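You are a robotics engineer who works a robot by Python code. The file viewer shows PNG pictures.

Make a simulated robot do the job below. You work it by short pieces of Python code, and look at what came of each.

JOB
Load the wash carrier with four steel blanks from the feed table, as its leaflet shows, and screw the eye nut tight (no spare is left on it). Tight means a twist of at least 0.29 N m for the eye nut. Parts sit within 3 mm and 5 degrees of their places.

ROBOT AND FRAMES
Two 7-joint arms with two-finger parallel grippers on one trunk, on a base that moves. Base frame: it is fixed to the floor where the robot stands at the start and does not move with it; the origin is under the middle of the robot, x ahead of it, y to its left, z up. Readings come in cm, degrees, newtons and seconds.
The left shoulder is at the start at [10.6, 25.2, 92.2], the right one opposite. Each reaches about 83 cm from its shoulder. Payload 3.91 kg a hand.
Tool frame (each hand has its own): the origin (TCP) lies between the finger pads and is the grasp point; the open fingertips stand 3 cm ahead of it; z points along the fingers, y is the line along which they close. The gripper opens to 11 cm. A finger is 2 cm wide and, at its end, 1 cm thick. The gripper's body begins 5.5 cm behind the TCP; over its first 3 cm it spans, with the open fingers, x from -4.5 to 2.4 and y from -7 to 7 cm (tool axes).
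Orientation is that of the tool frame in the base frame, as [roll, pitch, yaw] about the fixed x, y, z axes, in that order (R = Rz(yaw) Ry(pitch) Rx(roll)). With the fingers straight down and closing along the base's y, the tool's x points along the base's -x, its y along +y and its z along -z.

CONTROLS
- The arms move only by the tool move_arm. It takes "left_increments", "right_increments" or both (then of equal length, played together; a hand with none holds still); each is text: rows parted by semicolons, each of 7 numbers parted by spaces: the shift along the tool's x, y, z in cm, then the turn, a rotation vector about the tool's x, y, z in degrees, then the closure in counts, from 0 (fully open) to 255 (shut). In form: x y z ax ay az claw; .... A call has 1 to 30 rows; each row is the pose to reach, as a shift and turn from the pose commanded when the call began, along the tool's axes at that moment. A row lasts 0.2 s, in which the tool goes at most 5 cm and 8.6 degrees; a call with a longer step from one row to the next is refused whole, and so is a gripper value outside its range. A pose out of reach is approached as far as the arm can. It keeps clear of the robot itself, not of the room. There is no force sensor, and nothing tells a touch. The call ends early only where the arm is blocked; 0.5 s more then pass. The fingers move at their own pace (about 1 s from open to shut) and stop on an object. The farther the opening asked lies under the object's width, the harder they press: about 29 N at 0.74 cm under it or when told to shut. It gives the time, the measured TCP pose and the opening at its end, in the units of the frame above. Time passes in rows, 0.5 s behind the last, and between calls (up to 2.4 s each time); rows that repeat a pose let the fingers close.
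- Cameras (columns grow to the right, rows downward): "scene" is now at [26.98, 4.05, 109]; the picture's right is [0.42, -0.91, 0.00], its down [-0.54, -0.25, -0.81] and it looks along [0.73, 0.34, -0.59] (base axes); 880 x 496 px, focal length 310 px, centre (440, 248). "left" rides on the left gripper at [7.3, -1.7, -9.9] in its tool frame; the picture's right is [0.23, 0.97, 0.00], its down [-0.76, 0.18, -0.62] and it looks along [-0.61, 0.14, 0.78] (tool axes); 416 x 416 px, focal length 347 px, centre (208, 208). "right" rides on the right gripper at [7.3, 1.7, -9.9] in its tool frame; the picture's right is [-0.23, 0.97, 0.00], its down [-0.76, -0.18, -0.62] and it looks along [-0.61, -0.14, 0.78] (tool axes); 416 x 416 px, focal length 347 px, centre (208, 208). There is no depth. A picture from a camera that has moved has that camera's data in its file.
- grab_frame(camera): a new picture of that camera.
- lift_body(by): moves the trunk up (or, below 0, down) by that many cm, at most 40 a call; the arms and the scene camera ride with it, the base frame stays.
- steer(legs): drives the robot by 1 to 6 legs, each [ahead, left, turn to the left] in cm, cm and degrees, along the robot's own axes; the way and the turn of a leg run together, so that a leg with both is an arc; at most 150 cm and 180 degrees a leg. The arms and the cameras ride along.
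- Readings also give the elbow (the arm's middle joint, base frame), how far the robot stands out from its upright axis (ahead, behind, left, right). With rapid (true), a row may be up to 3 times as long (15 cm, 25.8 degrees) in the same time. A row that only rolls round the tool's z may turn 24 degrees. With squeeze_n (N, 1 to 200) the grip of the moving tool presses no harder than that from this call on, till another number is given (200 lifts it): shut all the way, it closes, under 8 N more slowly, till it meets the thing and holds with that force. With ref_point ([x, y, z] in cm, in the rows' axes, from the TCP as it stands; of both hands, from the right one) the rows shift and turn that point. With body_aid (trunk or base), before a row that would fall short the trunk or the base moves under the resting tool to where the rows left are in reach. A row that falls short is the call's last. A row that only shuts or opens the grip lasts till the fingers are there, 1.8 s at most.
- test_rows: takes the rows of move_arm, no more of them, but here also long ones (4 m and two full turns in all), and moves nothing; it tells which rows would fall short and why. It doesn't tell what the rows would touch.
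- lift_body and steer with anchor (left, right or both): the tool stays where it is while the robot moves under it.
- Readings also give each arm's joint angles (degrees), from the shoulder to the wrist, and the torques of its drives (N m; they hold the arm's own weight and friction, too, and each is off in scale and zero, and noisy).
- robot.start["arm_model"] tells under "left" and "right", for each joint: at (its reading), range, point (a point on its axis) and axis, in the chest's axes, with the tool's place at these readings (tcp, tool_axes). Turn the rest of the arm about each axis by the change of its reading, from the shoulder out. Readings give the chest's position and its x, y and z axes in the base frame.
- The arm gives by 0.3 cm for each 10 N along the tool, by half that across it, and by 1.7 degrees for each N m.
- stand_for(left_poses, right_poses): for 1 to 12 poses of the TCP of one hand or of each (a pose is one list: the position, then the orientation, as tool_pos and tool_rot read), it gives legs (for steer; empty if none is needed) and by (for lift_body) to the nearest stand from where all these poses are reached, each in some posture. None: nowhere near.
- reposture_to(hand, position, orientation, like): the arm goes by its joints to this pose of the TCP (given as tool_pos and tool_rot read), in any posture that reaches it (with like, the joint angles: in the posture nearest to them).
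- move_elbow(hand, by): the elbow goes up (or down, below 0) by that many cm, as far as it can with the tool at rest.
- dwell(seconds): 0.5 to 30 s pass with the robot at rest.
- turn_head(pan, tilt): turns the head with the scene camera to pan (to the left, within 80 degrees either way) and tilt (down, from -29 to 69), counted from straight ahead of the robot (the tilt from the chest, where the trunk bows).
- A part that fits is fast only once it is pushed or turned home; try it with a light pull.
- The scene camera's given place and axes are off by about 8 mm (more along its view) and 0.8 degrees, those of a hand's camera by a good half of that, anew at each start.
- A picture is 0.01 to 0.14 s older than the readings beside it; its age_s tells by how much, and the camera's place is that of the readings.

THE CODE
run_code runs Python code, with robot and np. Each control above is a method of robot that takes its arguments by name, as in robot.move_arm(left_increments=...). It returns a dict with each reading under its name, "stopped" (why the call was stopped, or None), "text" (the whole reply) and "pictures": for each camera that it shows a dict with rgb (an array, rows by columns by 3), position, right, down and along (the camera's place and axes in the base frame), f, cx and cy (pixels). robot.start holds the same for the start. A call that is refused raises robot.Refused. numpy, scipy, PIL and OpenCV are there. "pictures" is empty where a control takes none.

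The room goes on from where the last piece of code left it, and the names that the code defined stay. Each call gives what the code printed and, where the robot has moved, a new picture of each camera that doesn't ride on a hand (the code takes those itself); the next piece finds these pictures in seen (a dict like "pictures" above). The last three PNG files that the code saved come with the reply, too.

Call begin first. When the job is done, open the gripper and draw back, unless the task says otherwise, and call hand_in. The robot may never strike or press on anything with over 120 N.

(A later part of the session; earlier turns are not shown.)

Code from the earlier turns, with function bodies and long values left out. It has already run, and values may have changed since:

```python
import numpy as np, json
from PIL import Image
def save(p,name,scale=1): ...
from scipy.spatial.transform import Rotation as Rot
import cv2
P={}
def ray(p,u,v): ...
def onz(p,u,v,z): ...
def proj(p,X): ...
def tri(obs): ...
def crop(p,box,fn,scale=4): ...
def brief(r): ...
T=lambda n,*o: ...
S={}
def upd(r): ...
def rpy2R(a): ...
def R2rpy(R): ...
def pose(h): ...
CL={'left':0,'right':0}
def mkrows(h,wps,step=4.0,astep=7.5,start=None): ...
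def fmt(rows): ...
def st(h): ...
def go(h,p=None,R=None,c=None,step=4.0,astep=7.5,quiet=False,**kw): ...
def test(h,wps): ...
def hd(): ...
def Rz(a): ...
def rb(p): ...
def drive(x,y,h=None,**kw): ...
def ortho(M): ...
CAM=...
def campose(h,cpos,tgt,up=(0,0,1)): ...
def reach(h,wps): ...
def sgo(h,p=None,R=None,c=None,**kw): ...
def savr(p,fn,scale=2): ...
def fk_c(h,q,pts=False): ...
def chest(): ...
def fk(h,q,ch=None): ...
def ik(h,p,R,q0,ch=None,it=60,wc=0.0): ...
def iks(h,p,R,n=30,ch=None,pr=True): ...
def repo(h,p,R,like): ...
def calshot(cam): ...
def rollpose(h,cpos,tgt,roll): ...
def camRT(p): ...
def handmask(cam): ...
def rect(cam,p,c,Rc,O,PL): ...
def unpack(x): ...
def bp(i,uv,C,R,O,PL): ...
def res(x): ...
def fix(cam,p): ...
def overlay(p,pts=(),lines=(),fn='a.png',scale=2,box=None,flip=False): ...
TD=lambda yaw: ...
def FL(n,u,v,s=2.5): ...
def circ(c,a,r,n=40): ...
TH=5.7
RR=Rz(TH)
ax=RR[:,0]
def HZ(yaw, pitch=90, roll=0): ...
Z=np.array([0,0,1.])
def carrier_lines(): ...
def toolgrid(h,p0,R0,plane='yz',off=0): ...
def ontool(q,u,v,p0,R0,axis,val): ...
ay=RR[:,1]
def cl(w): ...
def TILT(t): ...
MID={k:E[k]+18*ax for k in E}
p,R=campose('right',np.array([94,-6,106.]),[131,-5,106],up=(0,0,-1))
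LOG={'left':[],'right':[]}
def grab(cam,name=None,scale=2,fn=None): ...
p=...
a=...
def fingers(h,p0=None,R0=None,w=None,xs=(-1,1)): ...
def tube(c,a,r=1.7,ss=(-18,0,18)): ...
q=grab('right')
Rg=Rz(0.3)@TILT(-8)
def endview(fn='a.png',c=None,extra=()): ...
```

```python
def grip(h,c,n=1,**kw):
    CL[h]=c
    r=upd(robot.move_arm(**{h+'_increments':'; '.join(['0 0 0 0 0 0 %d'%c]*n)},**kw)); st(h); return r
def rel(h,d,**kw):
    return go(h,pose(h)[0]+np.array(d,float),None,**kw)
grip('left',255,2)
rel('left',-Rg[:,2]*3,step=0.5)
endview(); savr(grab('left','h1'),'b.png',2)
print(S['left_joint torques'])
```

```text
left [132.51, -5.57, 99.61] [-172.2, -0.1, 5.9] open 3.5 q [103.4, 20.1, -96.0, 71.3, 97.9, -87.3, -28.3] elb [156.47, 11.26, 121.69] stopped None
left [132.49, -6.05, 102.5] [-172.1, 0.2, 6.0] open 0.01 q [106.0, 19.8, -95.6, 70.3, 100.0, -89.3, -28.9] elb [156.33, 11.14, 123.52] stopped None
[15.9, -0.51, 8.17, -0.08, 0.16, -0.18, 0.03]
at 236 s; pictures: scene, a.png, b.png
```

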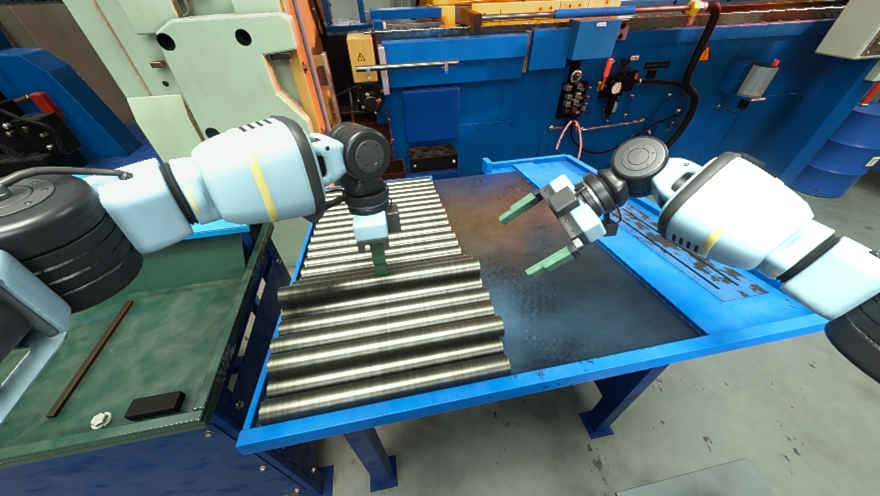

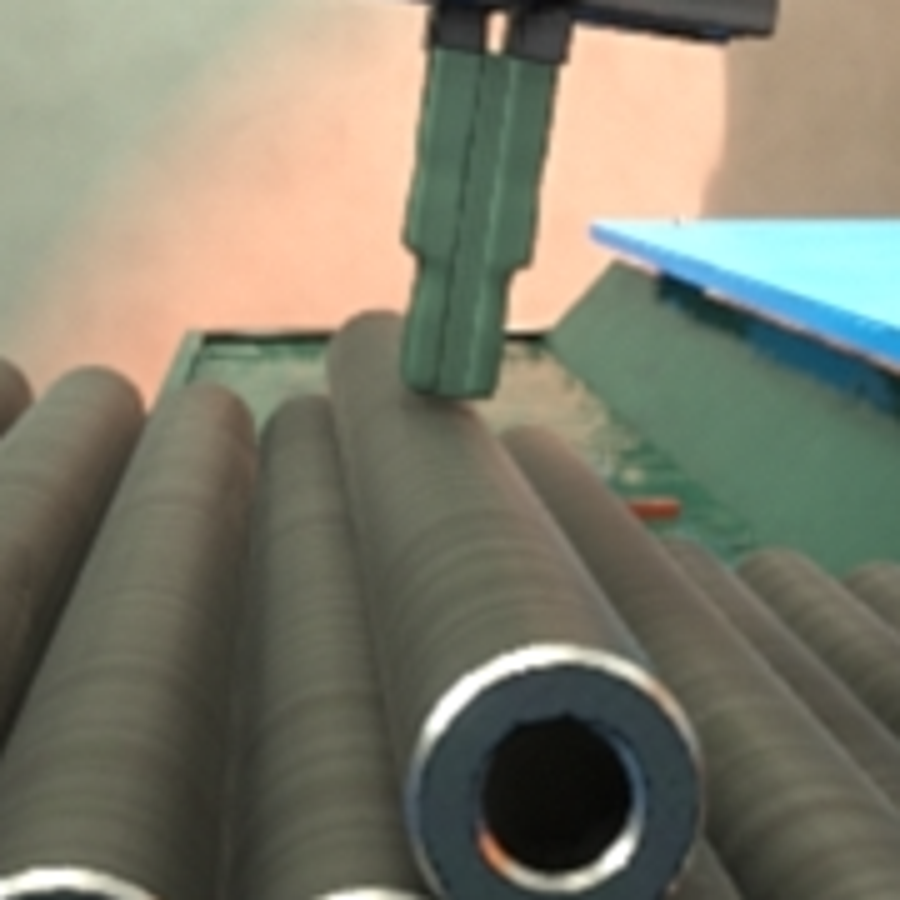

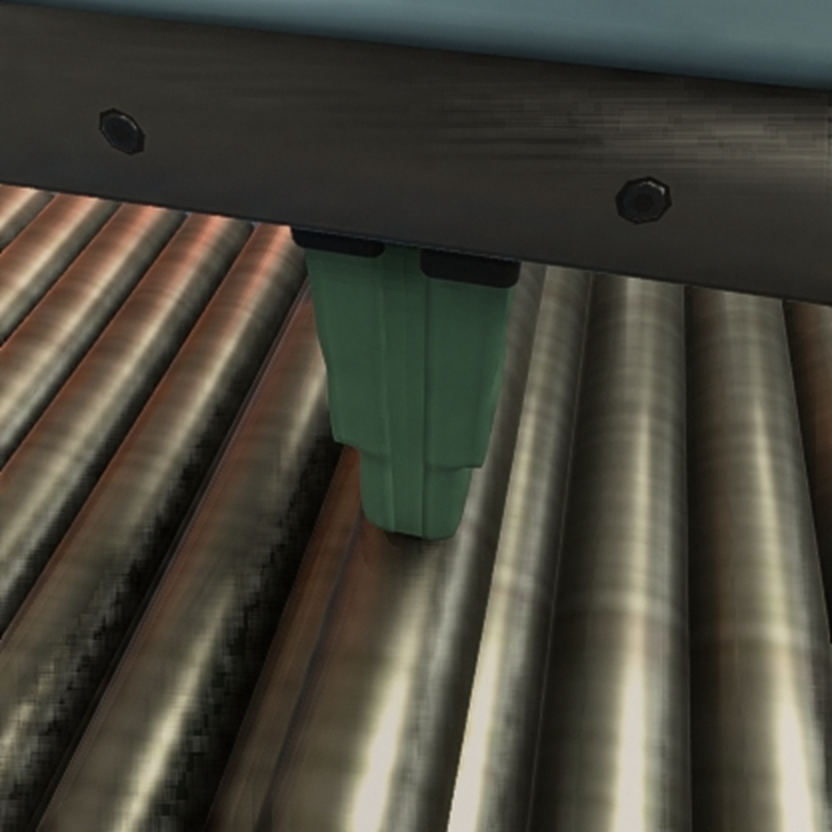

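```python
def tq(h,n=3):
    a=[]
    for i in range(n):
        r=upd(robot.grab_frame(camera=h)); a.append(r[h+'_joint torques'])
    return np.mean(a,0)
def force(h,dt,pt=None):
    pp,RR_,J=fk(h,S[h+'_joint angles'])
    if pt is not None: pp=pt
    Jm=np.array([np.r_[np.cross(a,pp-o)/100,a] for o,a in J]).T
    w=np.array([1,1,1,1,3,3,3.])
    Fo=np.linalg.lstsq((Jm[:3].T)*w[:,None],dt*w,rcond=None)[0]
    return -Fo   # force acting on the hand
grip('left',cl(4.6))
sgo('left',MID['T']-Rg[:,2]*1.95,Rg,step=1.0)
t0=tq('left'); print(t0)
grip('left',255,2); upd(robot.dwell(seconds=1)); st('left'); print(force('left',tq('left')-t0).round(1))
for i in range(4):
    rel('left',-Rg[:,2]*0.2,quiet=True); t=tq('left'); print(S['left_tool_pos'],S['left_opening'],force('left',t-t0).round(1),(t-t0).round(1))
endview();
```

```text
left [132.48, -6.02, 102.51] [-172.1, 0.2, 6.0] open 4.64 q [106.0, 19.8, -95.6, 70.3, 100.0, -89.3, -29.0] elb [156.33, 11.14, 123.52] stopped None
left [132.49, -5.59, 99.54] [-172.1, 0.2, 6.0] open 4.64 q [103.4, 20.3, -96.1, 71.6, 98.1, -86.9, -28.3] elb [156.61, 11.12, 122.01] stopped None
Traceback (most recent call last):
  File "code39", line 16, in <module>
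    t0=tq('left'); print(t0)
  File "code39", line 5, in tq
    r=upd(robot.grab_frame(camera=h)); a.append(r[h+'_joint torques'])
                                                ~^^^^^^^^^^^^^^^^^^^^
KeyError: 'left_joint torques'
at 238 s; pictures: scene
```

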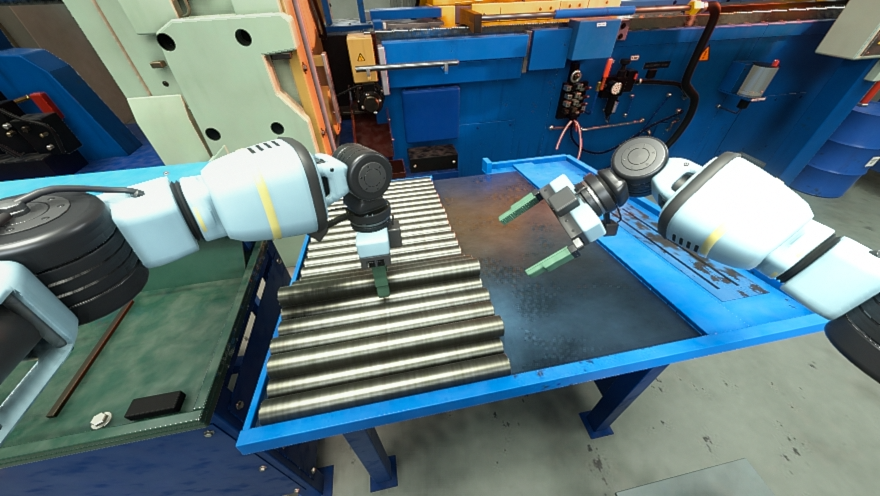

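```python
print(robot.grab_frame(camera='left').keys())
def tq(h,n=3):
    a=[]
    for i in range(n):
        r=upd(robot.dwell(seconds=0.5)); a.append(r[h+'_joint torques'])
    return np.mean(a,0)
t0=tq('left'); print(t0); q0=grab('right')
grip('left',255,2); print(force('left',tq('left')-t0).round(1)); st('left')
qs=[grab('right')]
for i in range(4):
    rel('left',-Rg[:,2]*0.2,quiet=True); t=tq('left',2); print(S['left_tool_pos'],S['left_opening'],force('left',t-t0).round(1),(t-t0).round(1)); qs.append(grab('right'))
Image.fromarray(np.hstack([q['rgb'][20:220,130:260][::-1,::-1] for q in qs])).resize((130*5*3,600),Image.BICUBIC).save('a.png')
```

```text
dict_keys(['stopped', 'text', 'taken', 'pictures'])
[15.85666667 -0.14666667  7.99666667 -0.11        0.06333333 -0.15666667  0.02666667]
left [132.48, -5.58, 99.53] [-172.1, 0.2, 6.0] open 3.52 q [103.3, 20.3, -96.1, 71.6, 98.1, -87.0, -28.3] elb [156.59, 11.18, 121.85] stopped None
[-0.1 -0.1  0.1]
left [132.48, -5.59, 99.53] [-172.1, 0.2, 6.0] open 3.52 q [103.3, 20.3, -96.1, 71.6, 98.1, -87.0, -28.3] elb [156.59, 11.18, 121.85] stopped None
[132.48, -5.59, 99.54] 3.52 [-0.   0.4 -5.1] [ 2.4 -0.   2.2 -0.3  0.  -0.1  0. ]
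[132.48, -5.56, 99.76] 3.49 [ 0.2  2.5 -6. ] [ 3.2  0.8  2.8 -0.6 -0.2  0.2 -0. ]
[132.47, -5.57, 99.87] 3.49 [ 0.1  3.  -6.1] [ 3.2  1.1  3.  -1.  -0.2  0.3  0. ]
[132.47, -5.55, 100.07] 3.49 [ 0.4  2.8 -6.4] [ 3.6  0.5  2.7 -0.9 -0.2  0.3 -0. ]
at 248 s; pictures: scene, a.png
```

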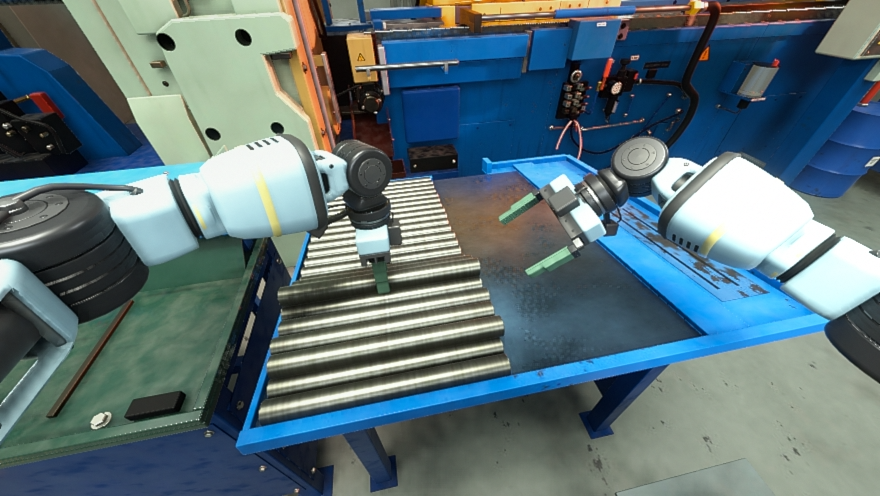

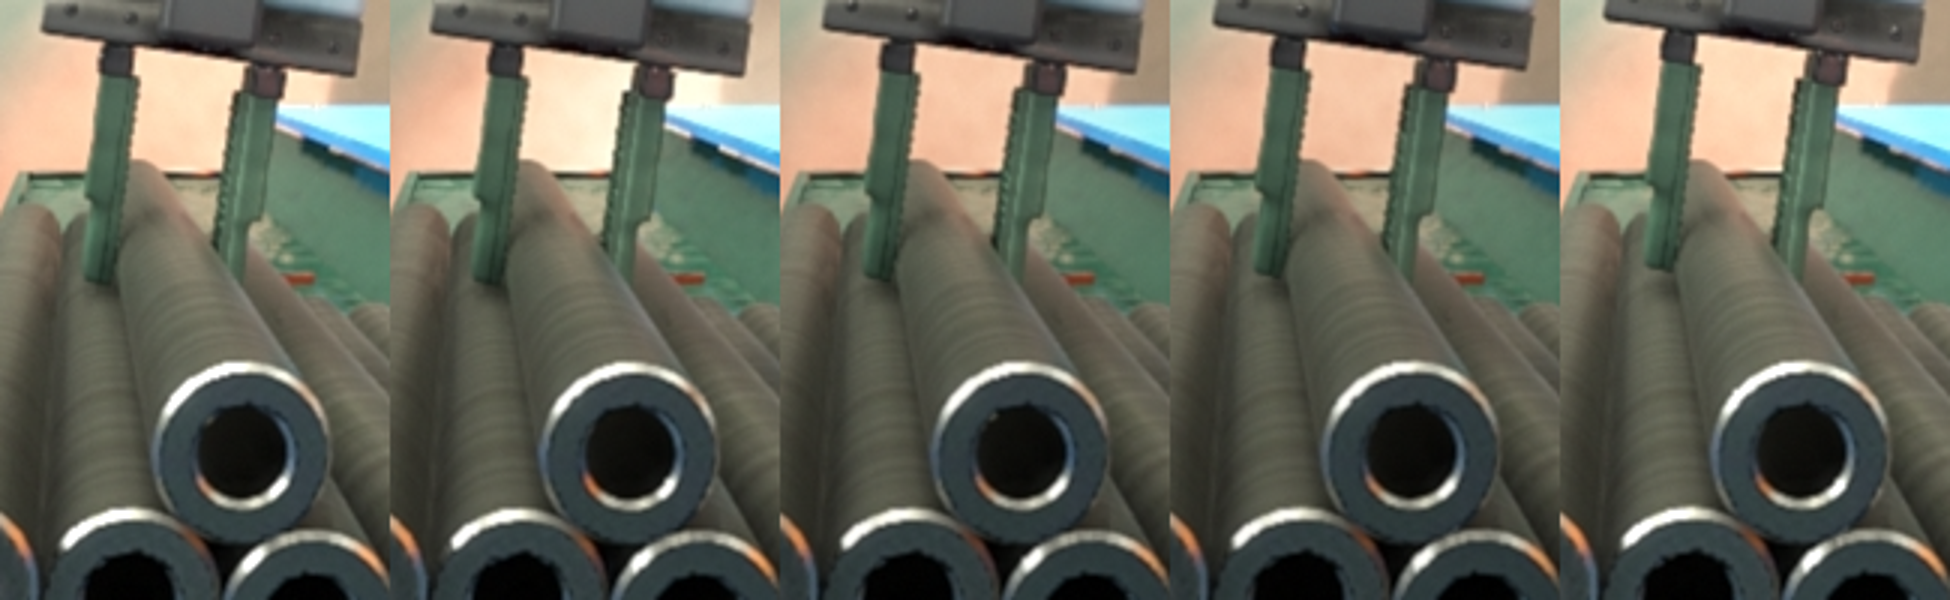

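```python
grip('left',cl(4.6))
sgo('left',MID['T']-Rg[:,2]*1.95,Rg,step=1.0)
t0=tq('left')
r=grip('left',255,5,squeeze_n=200); print(r['text']); print(force('left',tq('left')-t0).round(1))
a=grab('left','h2'); savr(a,'b.png',2.5)
for i in range(3):
    rel('left',-Rg[:,2]*0.25,quiet=True); t=np.array(S['left_joint torques']); print(force('left',t-t0).round(1)); t=tq('left',2); print(S['left_tool_pos'],S['left_opening'],force('left',t-t0).round(1),(t-t0).round(1))
endview();
```

```text
left [132.56, -5.79, 100.48] [-171.9, -0.2, 6.0] open 4.71 q [103.9, 19.8, -95.8, 70.7, 98.4, -88.2, -28.5] elb [156.18, 11.05, 122.02] stopped None
left [132.52, -5.53, 99.49] [-171.8, 0.1, 6.0] open 4.71 q [103.0, 20.3, -95.8, 71.5, 97.9, -87.1, -28.3] elb [156.62, 11.42, 121.76] stopped None
left [132.53, -5.59, 99.52] [-171.9, 0.1, 6.0] open 3.51 q [103.0, 20.2, -95.8, 71.4, 97.8, -87.1, -28.3] elb [156.62, 11.42, 121.76] stopped None
clock: 251.9
left_tool_pos: [132.53, -5.59, 99.52]
left_tool_rot: [-171.9, 0.1, 6.0]
left_opening: 3.51
left_joint angles: [103.0, 20.2, -95.8, 71.4, 97.8, -87.1, -28.3]
left_joint torques: [15.84, 0.31, 7.97, 0.56, 0.08, -0.1, 0.09]
left_elbow: [156.62, 11.42, 121.76]
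right_tool_pos: [106.53, -5.7, 105.61]
right_tool_rot: [-163.8, 50.0, -157.7]
right_opening: 11.02
right_joint angles: [86.9, 36.5, -68.5, 71.1, 121.0, -74.3, -83.2]
right_joint torques: [18.14, 1.37, 5.25, 1.77, 0.63, 0.35, 0.04]
right_elbow: [80.42, 22.89, 115.47]
left joints allow a turn about the tool's z of: [140.0, -200.0]
trunk travel left (down, up): [-48.3, 3.1]
robot x, y, heading: [125.76, 49.34, -95.0]
stands out: [63.9, 28.0, 41.1, 50.4]
chest position: [125.8, 48.19, 123.52]
chest axes: [[-0.0855, -0.964, -0.2517], [0.9961, -0.0883, 0.0], [-0.0222, -0.2507, 0.9678]]
head pan, tilt: [0.0, 42.1]
[ 0.2 -0.4  0.4]
[-1.  -0.7 -4.3]
[132.53, -5.59, 99.52] 3.51 [-0.1  0.1 -4.6] [ 2.2 -0.4  1.8 -0.2 -0.  -0.2  0. ]
[-0.2 -0.6 -6.4]
[132.48, -5.6, 99.79] 3.49 [ 0.3  0.  -4.8] [ 2.2 -0.5  2.1 -0.3  0.1 -0.1  0. ]
[-0.1 -1.5 -5.3]
[132.56, -5.63, 100.03] 3.49 [ 0.3 -0.5 -5. ] [ 2.1 -0.4  2.2 -0.3  0.2 -0.2  0. ]
at 258 s; pictures: scene, b.png, a.png
```

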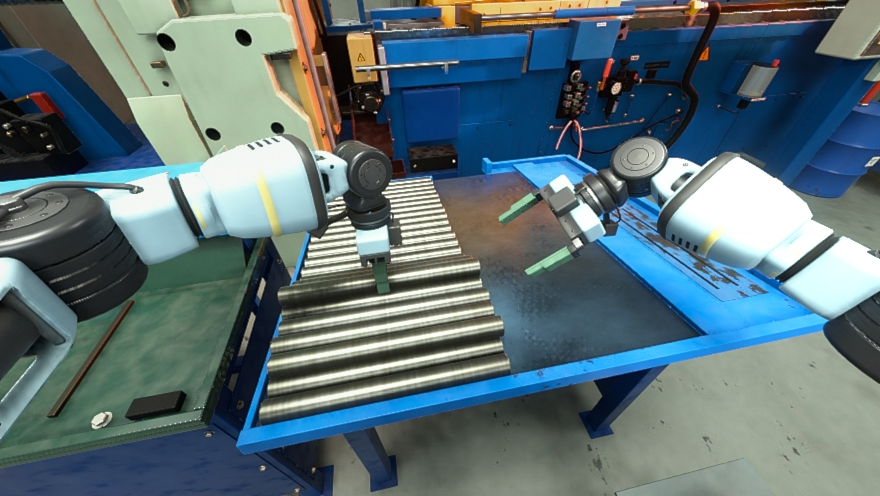

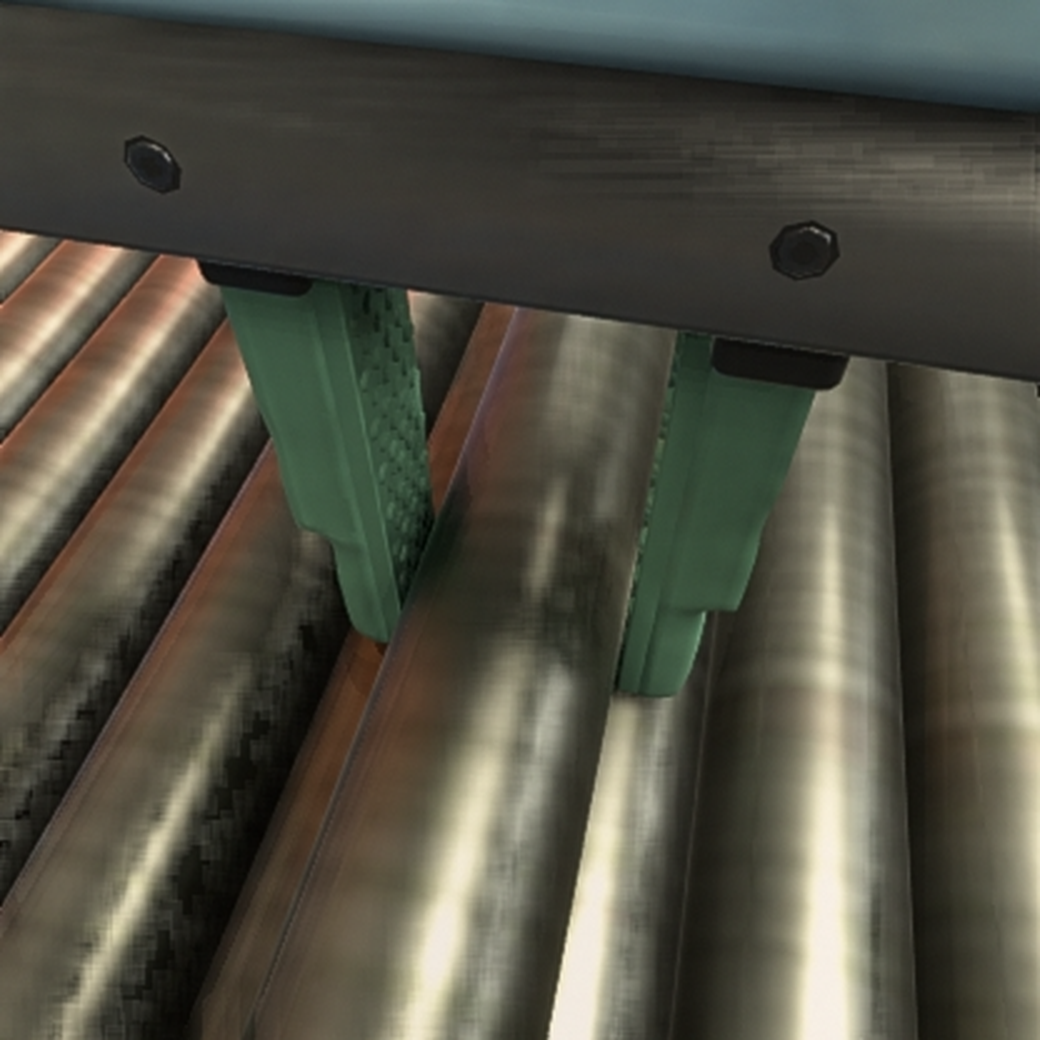

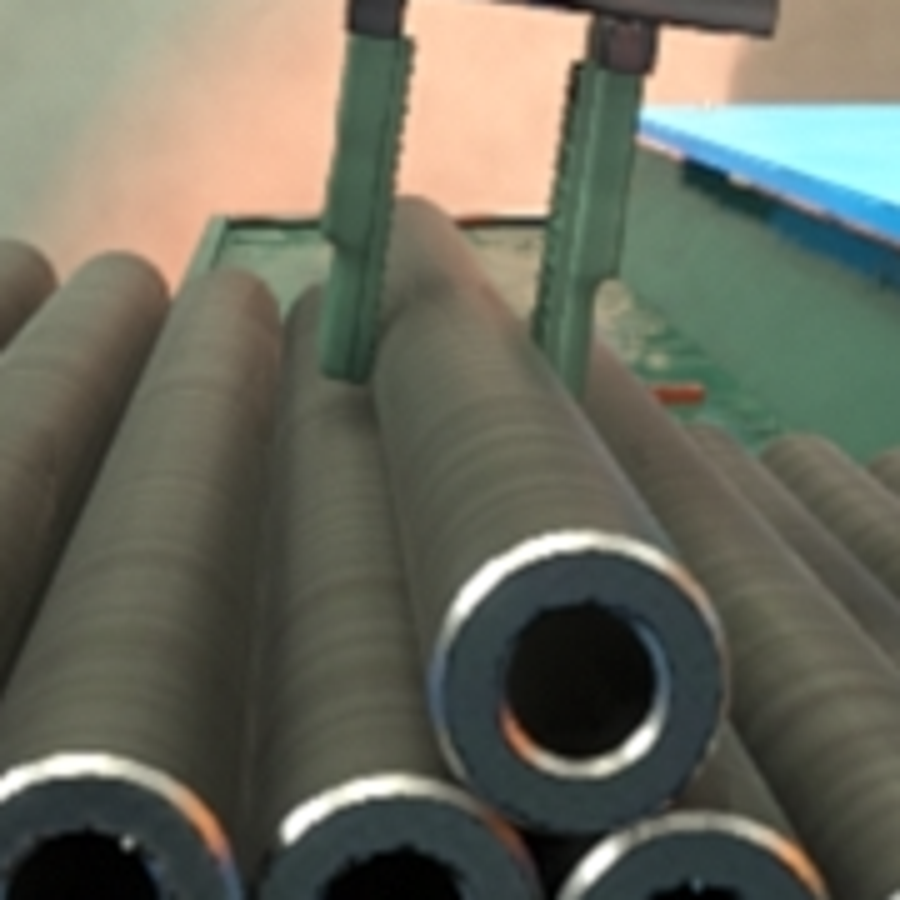

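```python
grip('left',cl(4.6))
sgo('left',MID['T']-Rg[:,2]*1.95,Rg,step=1.0)
t0=tq('left')
grip('left',255,2)
qs=[grab('right')]
def probe(h,d,n,t0,lim=30,cam='right'):
    for i in range(n):
        rel(h,d,quiet=True); t=tq(h,1); f=force(h,t-t0)
        print(S[h+'_tool_pos'],S[h+'_tool_rot'],S[h+'_opening'],f.round(1))
        if np.linalg.norm(f)>lim or S['stopped']: return i+1
    return n
k=probe('left',-Rg[:,1]*0.2,4,t0,22); qs.append(grab('right'))
rel('left',Rg[:,1]*0.2*k); qs.append(grab('right'))
k=probe('left',-ax*0.3,3,t0,22); qs.append(grab('right'))
def strip(qs,box=(130,20,260,220),sc=3,fn='a.png'):
    im=Image.fromarray(np.hstack([q['rgb'][box[1]:box[3],box[0]:box[2]][::-1,::-1] for q in qs])); im.resize((int(im.width*sc),int(im.height*sc)),Image.BICUBIC).save(fn)
strip(qs)
```

```text
left [132.68, -5.67, 100.22] [-172.0, 0.3, 6.0] open 4.67 q [104.0, 20.1, -96.6, 71.2, 99.0, -87.1, -28.5] elb [156.35, 11.01, 122.32] stopped None
left [132.29, -5.41, 99.72] [-172.0, -0.3, 6.0] open 4.67 q [103.5, 19.8, -96.9, 71.3, 98.4, -86.9, -28.0] elb [156.55, 11.11, 122.03] stopped None
left [132.32, -5.63, 99.66] [-172.2, -0.3, 6.1] open 3.49 q [103.5, 19.8, -96.9, 71.2, 98.3, -86.8, -28.2] elb [156.55, 11.11, 122.03] stopped None
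[132.32, -5.62, 99.66] [-172.3, -0.3, 6.0] 3.49 [ 0.  -7.5 -1.8]
[132.33, -5.61, 99.67] [-172.6, -0.3, 5.9] 3.49 [ -1.9 -12.3  -3.1]
[132.33, -5.6, 99.67] [-172.8, -0.3, 5.9] 3.49 [ -0.5 -14.3  -3.1]
[132.48, -5.54, 99.65] [-173.1, -0.2, 6.0] 3.49 [ -1.  -18.3  -3.7]
left [132.51, -5.6, 99.62] [-172.4, -0.3, 5.9] open 3.49 q [103.4, 19.8, -96.7, 71.2, 98.0, -86.9, -28.2] elb [156.38, 11.44, 121.94] stopped None
[132.12, -5.57, 99.58] [-172.1, -0.5, 5.9] 3.49 [ 2.6 -1.7  1. ]
[131.9, -5.57, 99.6] [-172.1, -0.6, 5.9] 3.49 [ 3.6 -0.4  1.1]
[131.79, -5.67, 99.69] [-172.1, -0.6, 5.9] 3.49 [ 3.7 -0.1  0.1]
at 269 s; pictures: scene, a.png
```

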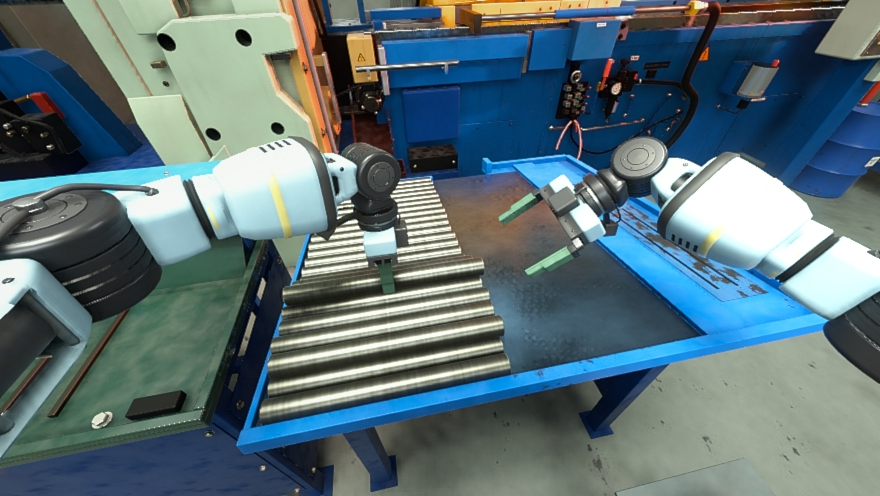

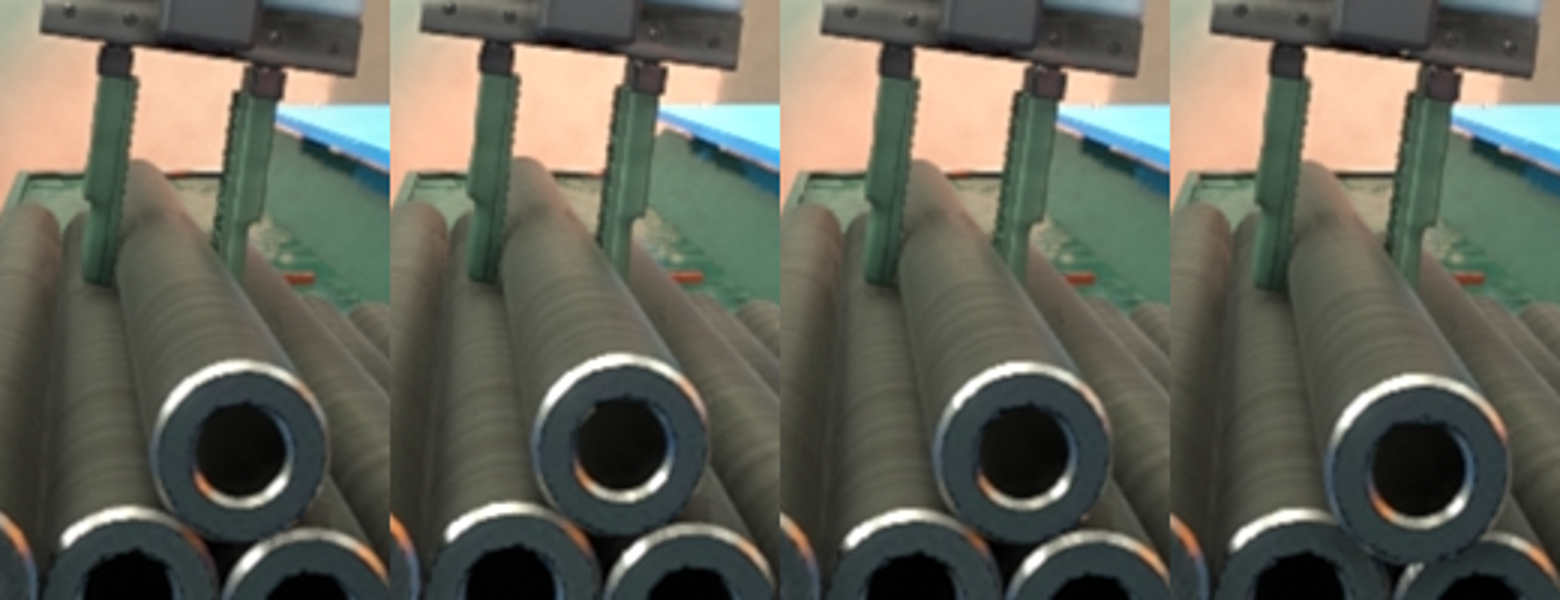

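```python
p,R=campose('right',np.array([80,-7,106.]),[111,-6,106],up=(0,0,-1)); print(p)
sgo('right',p,R)
rel('left',-ax*3.6,step=0.6)
grip('left',cl(4.8))
rel('left',-Rg[:,2]*5)
q=grab('scene','s1'); crop(q,(250,200,550,400),'a.png',4)
```

```text
[ 92.40675403  -6.59771489 105.68279149]
right [92.41, -6.56, 105.8] [-164.1, 49.5, -157.6] open 11.02 q [89.2, 39.7, -65.7, 50.2, 123.2, -91.6, -100.4] elb [79.29, 23.86, 116.81] stopped None
left [127.9, -6.0, 99.57] [-172.1, -0.6, 5.9] open 3.49 q [102.8, 12.1, -95.5, 63.4, 97.8, -88.1, -28.1] elb [151.89, 11.12, 121.75] stopped None
left [127.9, -5.97, 99.57] [-172.0, 0.0, 5.9] open 4.89 q [102.7, 12.4, -95.3, 63.8, 97.9, -87.8, -28.1] elb [152.06, 10.81, 121.63] stopped None
left [127.99, -6.64, 104.67] [-172.0, 0.0, 5.9] open 4.89 q [107.2, 11.8, -94.2, 62.0, 101.0, -92.0, -29.1] elb [151.74, 10.59, 124.44] stopped None
at 273 s; pictures: scene, a.png
```

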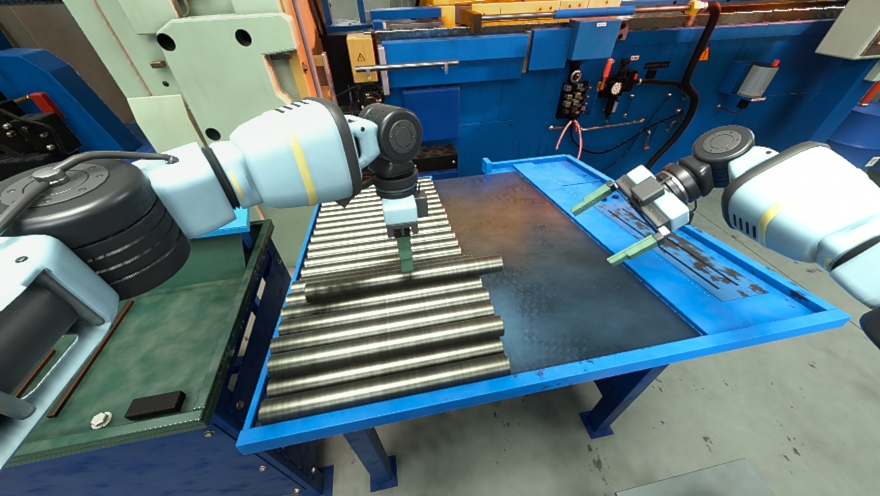

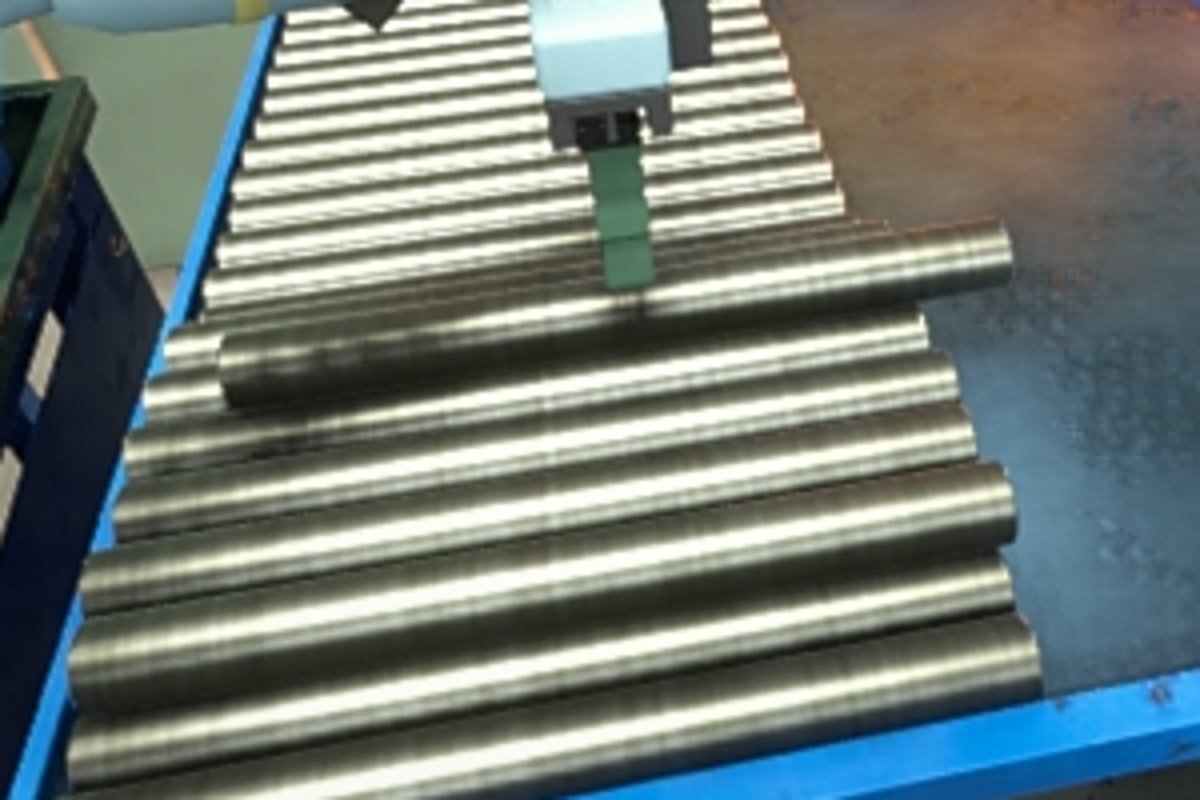

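```python
def RM(x,y,z): return RR@np.array([x,y,z],float)
def rm(p): return RR.T@np.array(p,float)
print(rm(onz(q,250+1010/4,200+255/4,97.6)),rm(onz(q,250+222/4,200+372/4,97.6)),rm(MID['T']))
G=RM(111.0,-18.5,97.65)
sgo('left',G-Rg[:,2]*7,Rg)
sgo('left',G,Rg,step=1.5)
t0=tq('left')
grip('left',255,2); print(force('left',tq('left')-t0).round(1))
qs=[grab('right')]
k=probe('left',-Rg[:,2]*0.3,4,t0,25); qs.append(grab('right'))
strip(qs,box=(100,20,300,300))
```

```text
[108.4688954  -18.54431506  97.6       ] [145.23047812 -18.73534594  97.6       ] [131.30230064 -18.4336573   97.66      ]
left hand would fall short: row 1 (row 1: the arm is stretched; short by 4.8 cm and 0.0 degrees; no clear posture reaches the last pose from here; it does with the base 10.0 cm ahead and 0.0 to the left; it does with the tool turned by [-23.0, 19.0, 3.0] degrees about the base axes; with body_aid the robot looks for a place from which the rows are in reach)
Traceback (most recent call last):
  File "code44", line 6, in <module>
    sgo('left',G-Rg[:,2]*7,Rg)
    ~~~^^^^^^^^^^^^^^^^^^^^^^^
  File "code10", line 11, in sgo
    if not reach(h,[(p,R)]): raise Exception('unreachable')
                             ^^^^^^^^^^^^^^^^^^^^^^^^^^^^^^
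Exception: unreachable
at 273 s; pictures: scene
```

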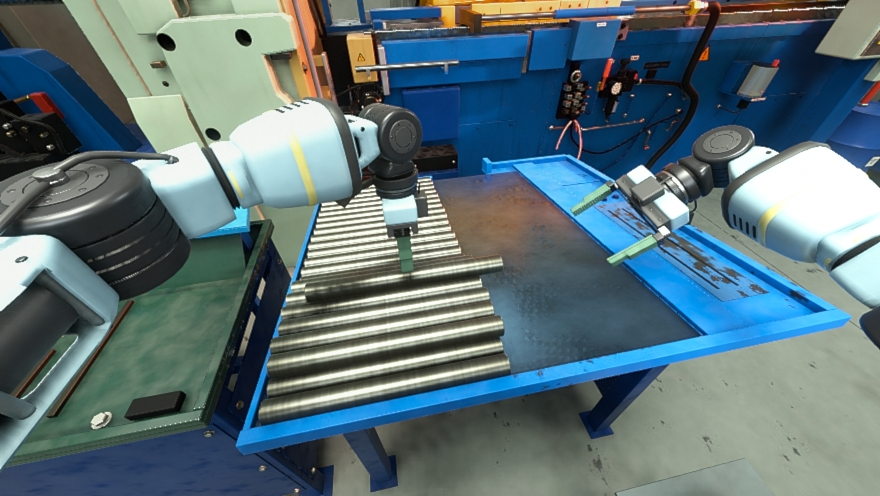

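```python
sgo('left',[136,-2,112],TILT(0))
Rr=TD(TH+0.3)
sgo('right',G+[0,0,8],Rr,c=cl(5.0))
sgo('right',G,Rr,step=1.5)
t0=tq('right')
grip('right',255,2); print(force('right',tq('right')-t0).round(1))
qs=[grab('right')]; s0=grab('scene')
k=probe('right',Z*0.3,4,t0,25); qs.append(grab('right')); s1=grab('scene')
strip(qs,box=(0,0,416,416),sc=2)
Image.fromarray(np.vstack([s['rgb'][220:330,280:560] for s in (s0,s1)])).resize((1120,880),Image.BICUBIC).save('b.png')
```

```text
left [135.92, -2.05, 111.97] [179.8, 0.0, 5.9] open 4.89 q [116.2, 30.9, -92.8, 91.6, 99.8, -92.8, -18.4] elb [162.58, 13.59, 128.75] stopped None
right [112.28, -7.09, 105.65] [-179.6, -0.3, -173.8] open 5.08 q [106.7, 14.3, -91.2, 65.7, 91.9, -90.3, -50.0] elb [92.61, 16.47, 124.26] stopped None
right [112.46, -7.49, 97.72] [179.8, 0.0, -173.7] open 5.08 q [99.2, 13.1, -92.6, 62.7, 87.3, -84.4, -51.5] elb [93.08, 16.04, 119.79] stopped None
right [112.41, -7.52, 97.56] [179.8, 0.0, -174.0] open 3.51 q [100.2, 13.2, -94.3, 62.9, 88.9, -83.6, -51.1] elb [93.12, 15.87, 120.33] stopped None
[-0.6  3.   0.6]
[112.41, -7.53, 97.58] [179.7, 0.0, -174.0] 3.51 [-0.1  2.9 -4.7]
[112.4, -7.51, 98.0] [179.7, 0.0, -174.0] 3.5 [-0.5  3.3 -5.4]
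[112.39, -7.39, 98.19] [179.6, 0.0, -174.0] 3.5 [-0.1  3.3 -7.2]
[112.4, -7.58, 98.37] [179.6, -0.4, -173.9] 3.5 [-1.8  0.8 -9.7]
at 285 s; pictures: scene, a.png, b.png
```

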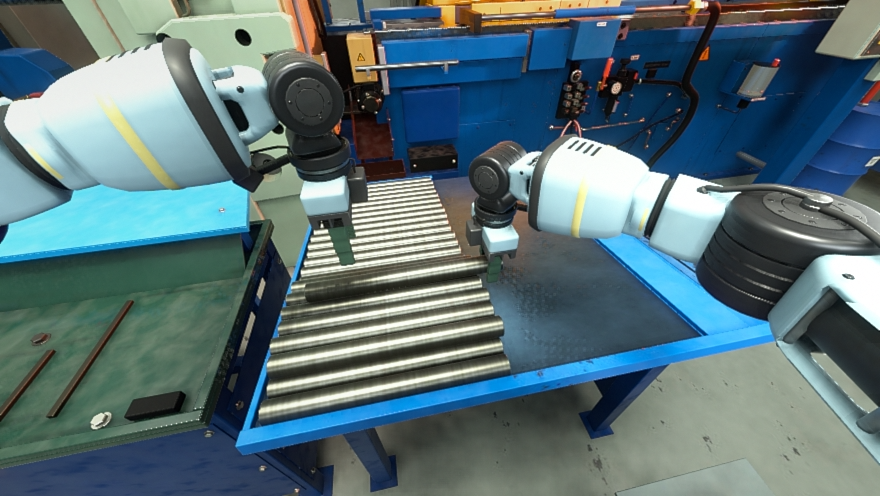

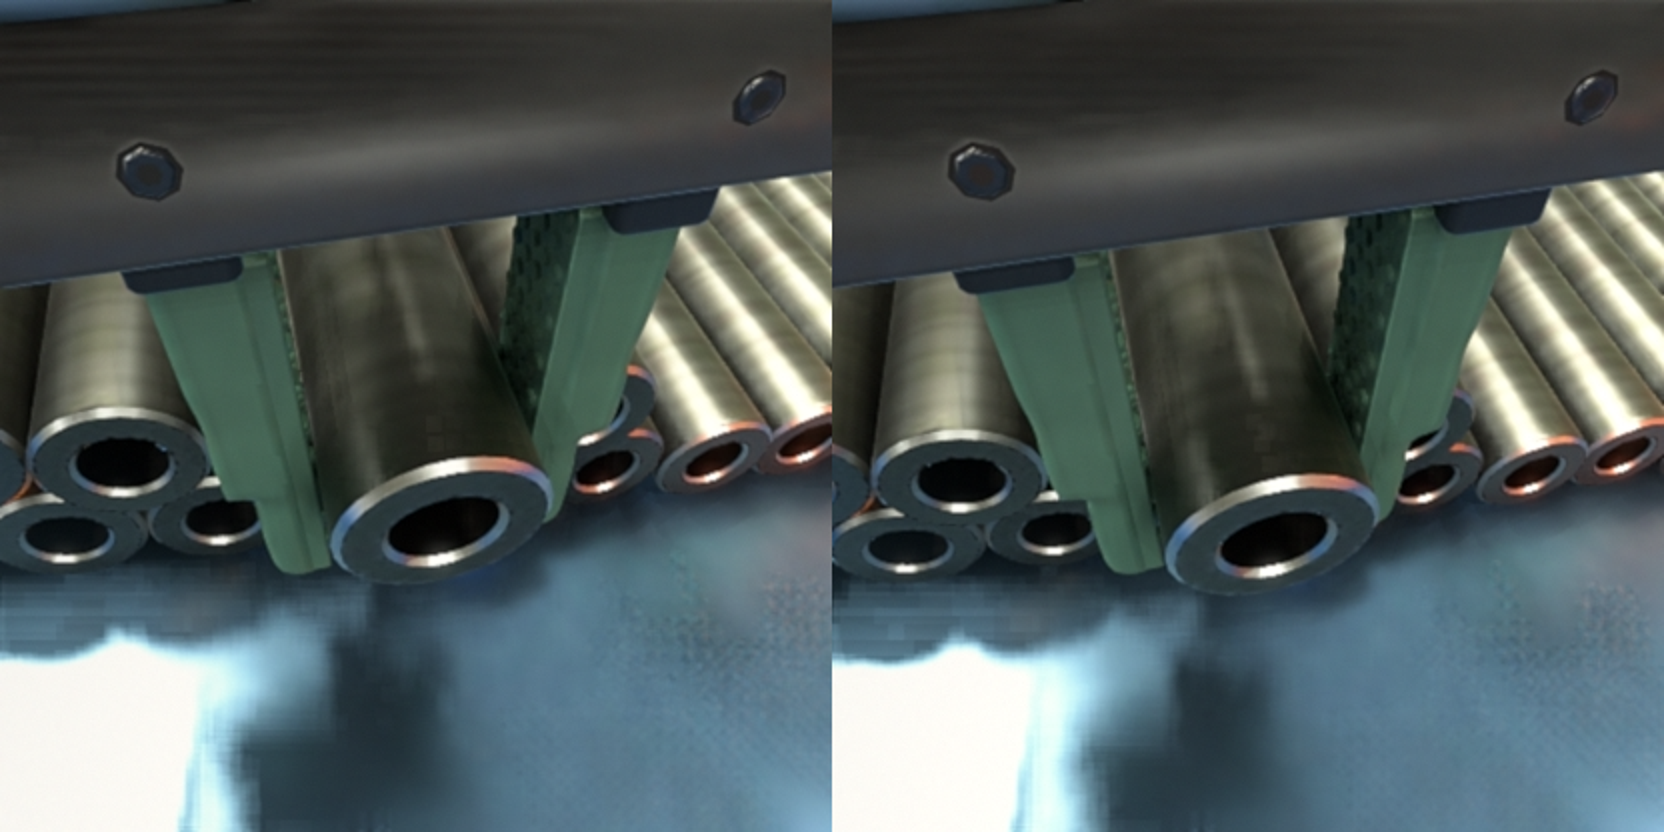

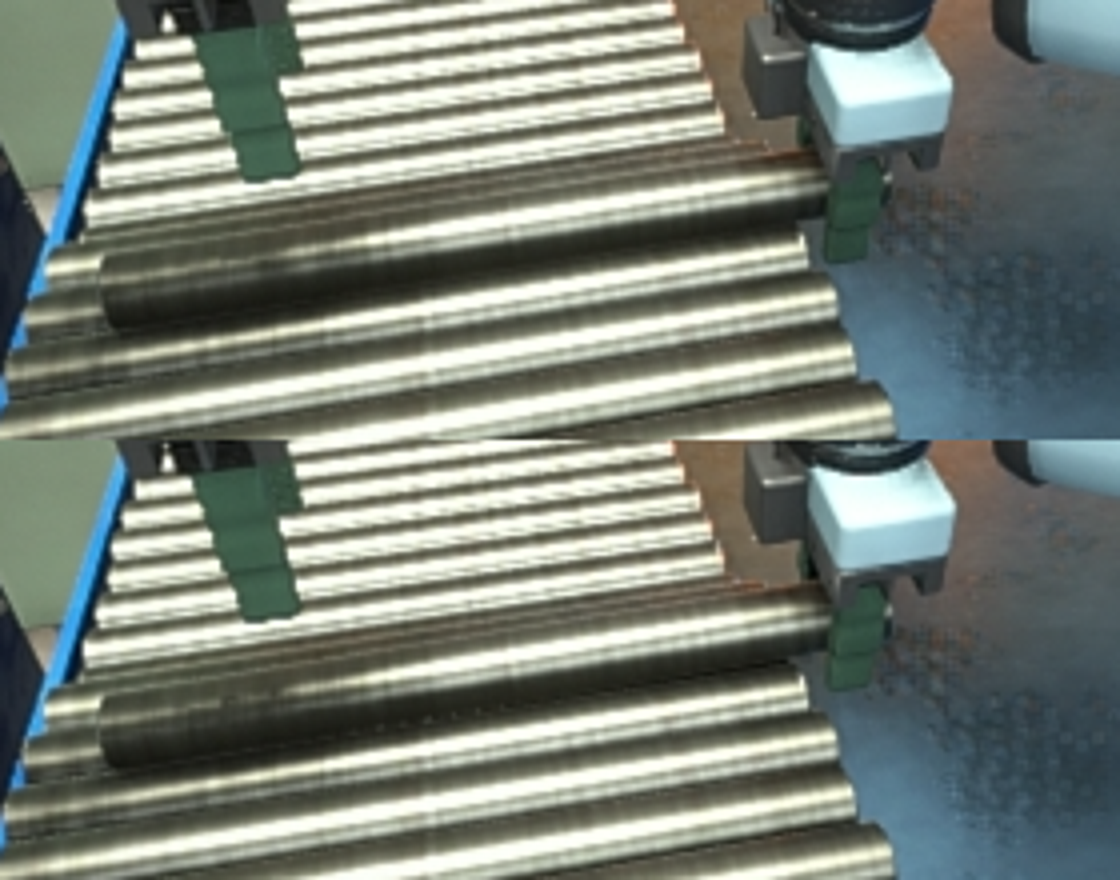

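```python
def bore(q,uv,r=30):
    g=cv2.cvtColor(q['rgb'],cv2.COLOR_RGB2GRAY); m=(cv2.GaussianBlur(g,(3,3),0)<22).astype(np.uint8)
    n,lab,stt,cen=cv2.connectedComponentsWithStats(m)
    d=[np.linalg.norm(cen[i]+.5-uv) if i and stt[i,4]>30 else 1e9 for i in range(n)]; i=int(np.argmin(d)); return cen[i]+.5,stt[i,4]
for q in qs: print(bore(q,np.array([194,150])),q['position'].round(2))
for i in range(3):
    probe('right',Z*0.4,1,t0,25); qs.append(grab('right')); print(bore(qs[-1],np.array([194,150])),qs[-1]['position'].round(2))
strip(qs,box=(120,90,300,300),sc=2)
s1=grab('scene')
Image.fromarray(np.vstack([s['rgb'][220:330,280:560] for s in (s0,s1)])).resize((1120,880),Image.BICUBIC).save('b.png')
```

```text
(array([193.87170732, 153.65902439]), np.int32(1025)) [104.96  -6.53 107.02]
(array([194.75799338, 146.74696803]), np.int32(907)) [104.96  -6.78 107.86]
[112.36, -7.6, 98.91] [179.6, -0.8, -173.7] 3.5 [-2.3  1.3 -9.3]
(array([194.67367853, 146.74811219]), np.int32(927)) [105.05  -6.8  108.26]
[112.37, -7.55, 99.6] [179.7, 0.1, -173.9] 3.49 [ 1.3  1.9 -2.8]
(array([194.92512077, 125.91867955]), np.int32(621)) [104.96  -6.78 108.89]
[112.26, -7.53, 99.81] [179.6, 0.0, -173.9] 3.49 [ 0.4  1.6 -7.6]
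(array([195.26707531, 123.34938704]), np.int32(571)) [104.89  -6.83 109.12]
at 289 s; pictures: scene, a.png, b.png
```

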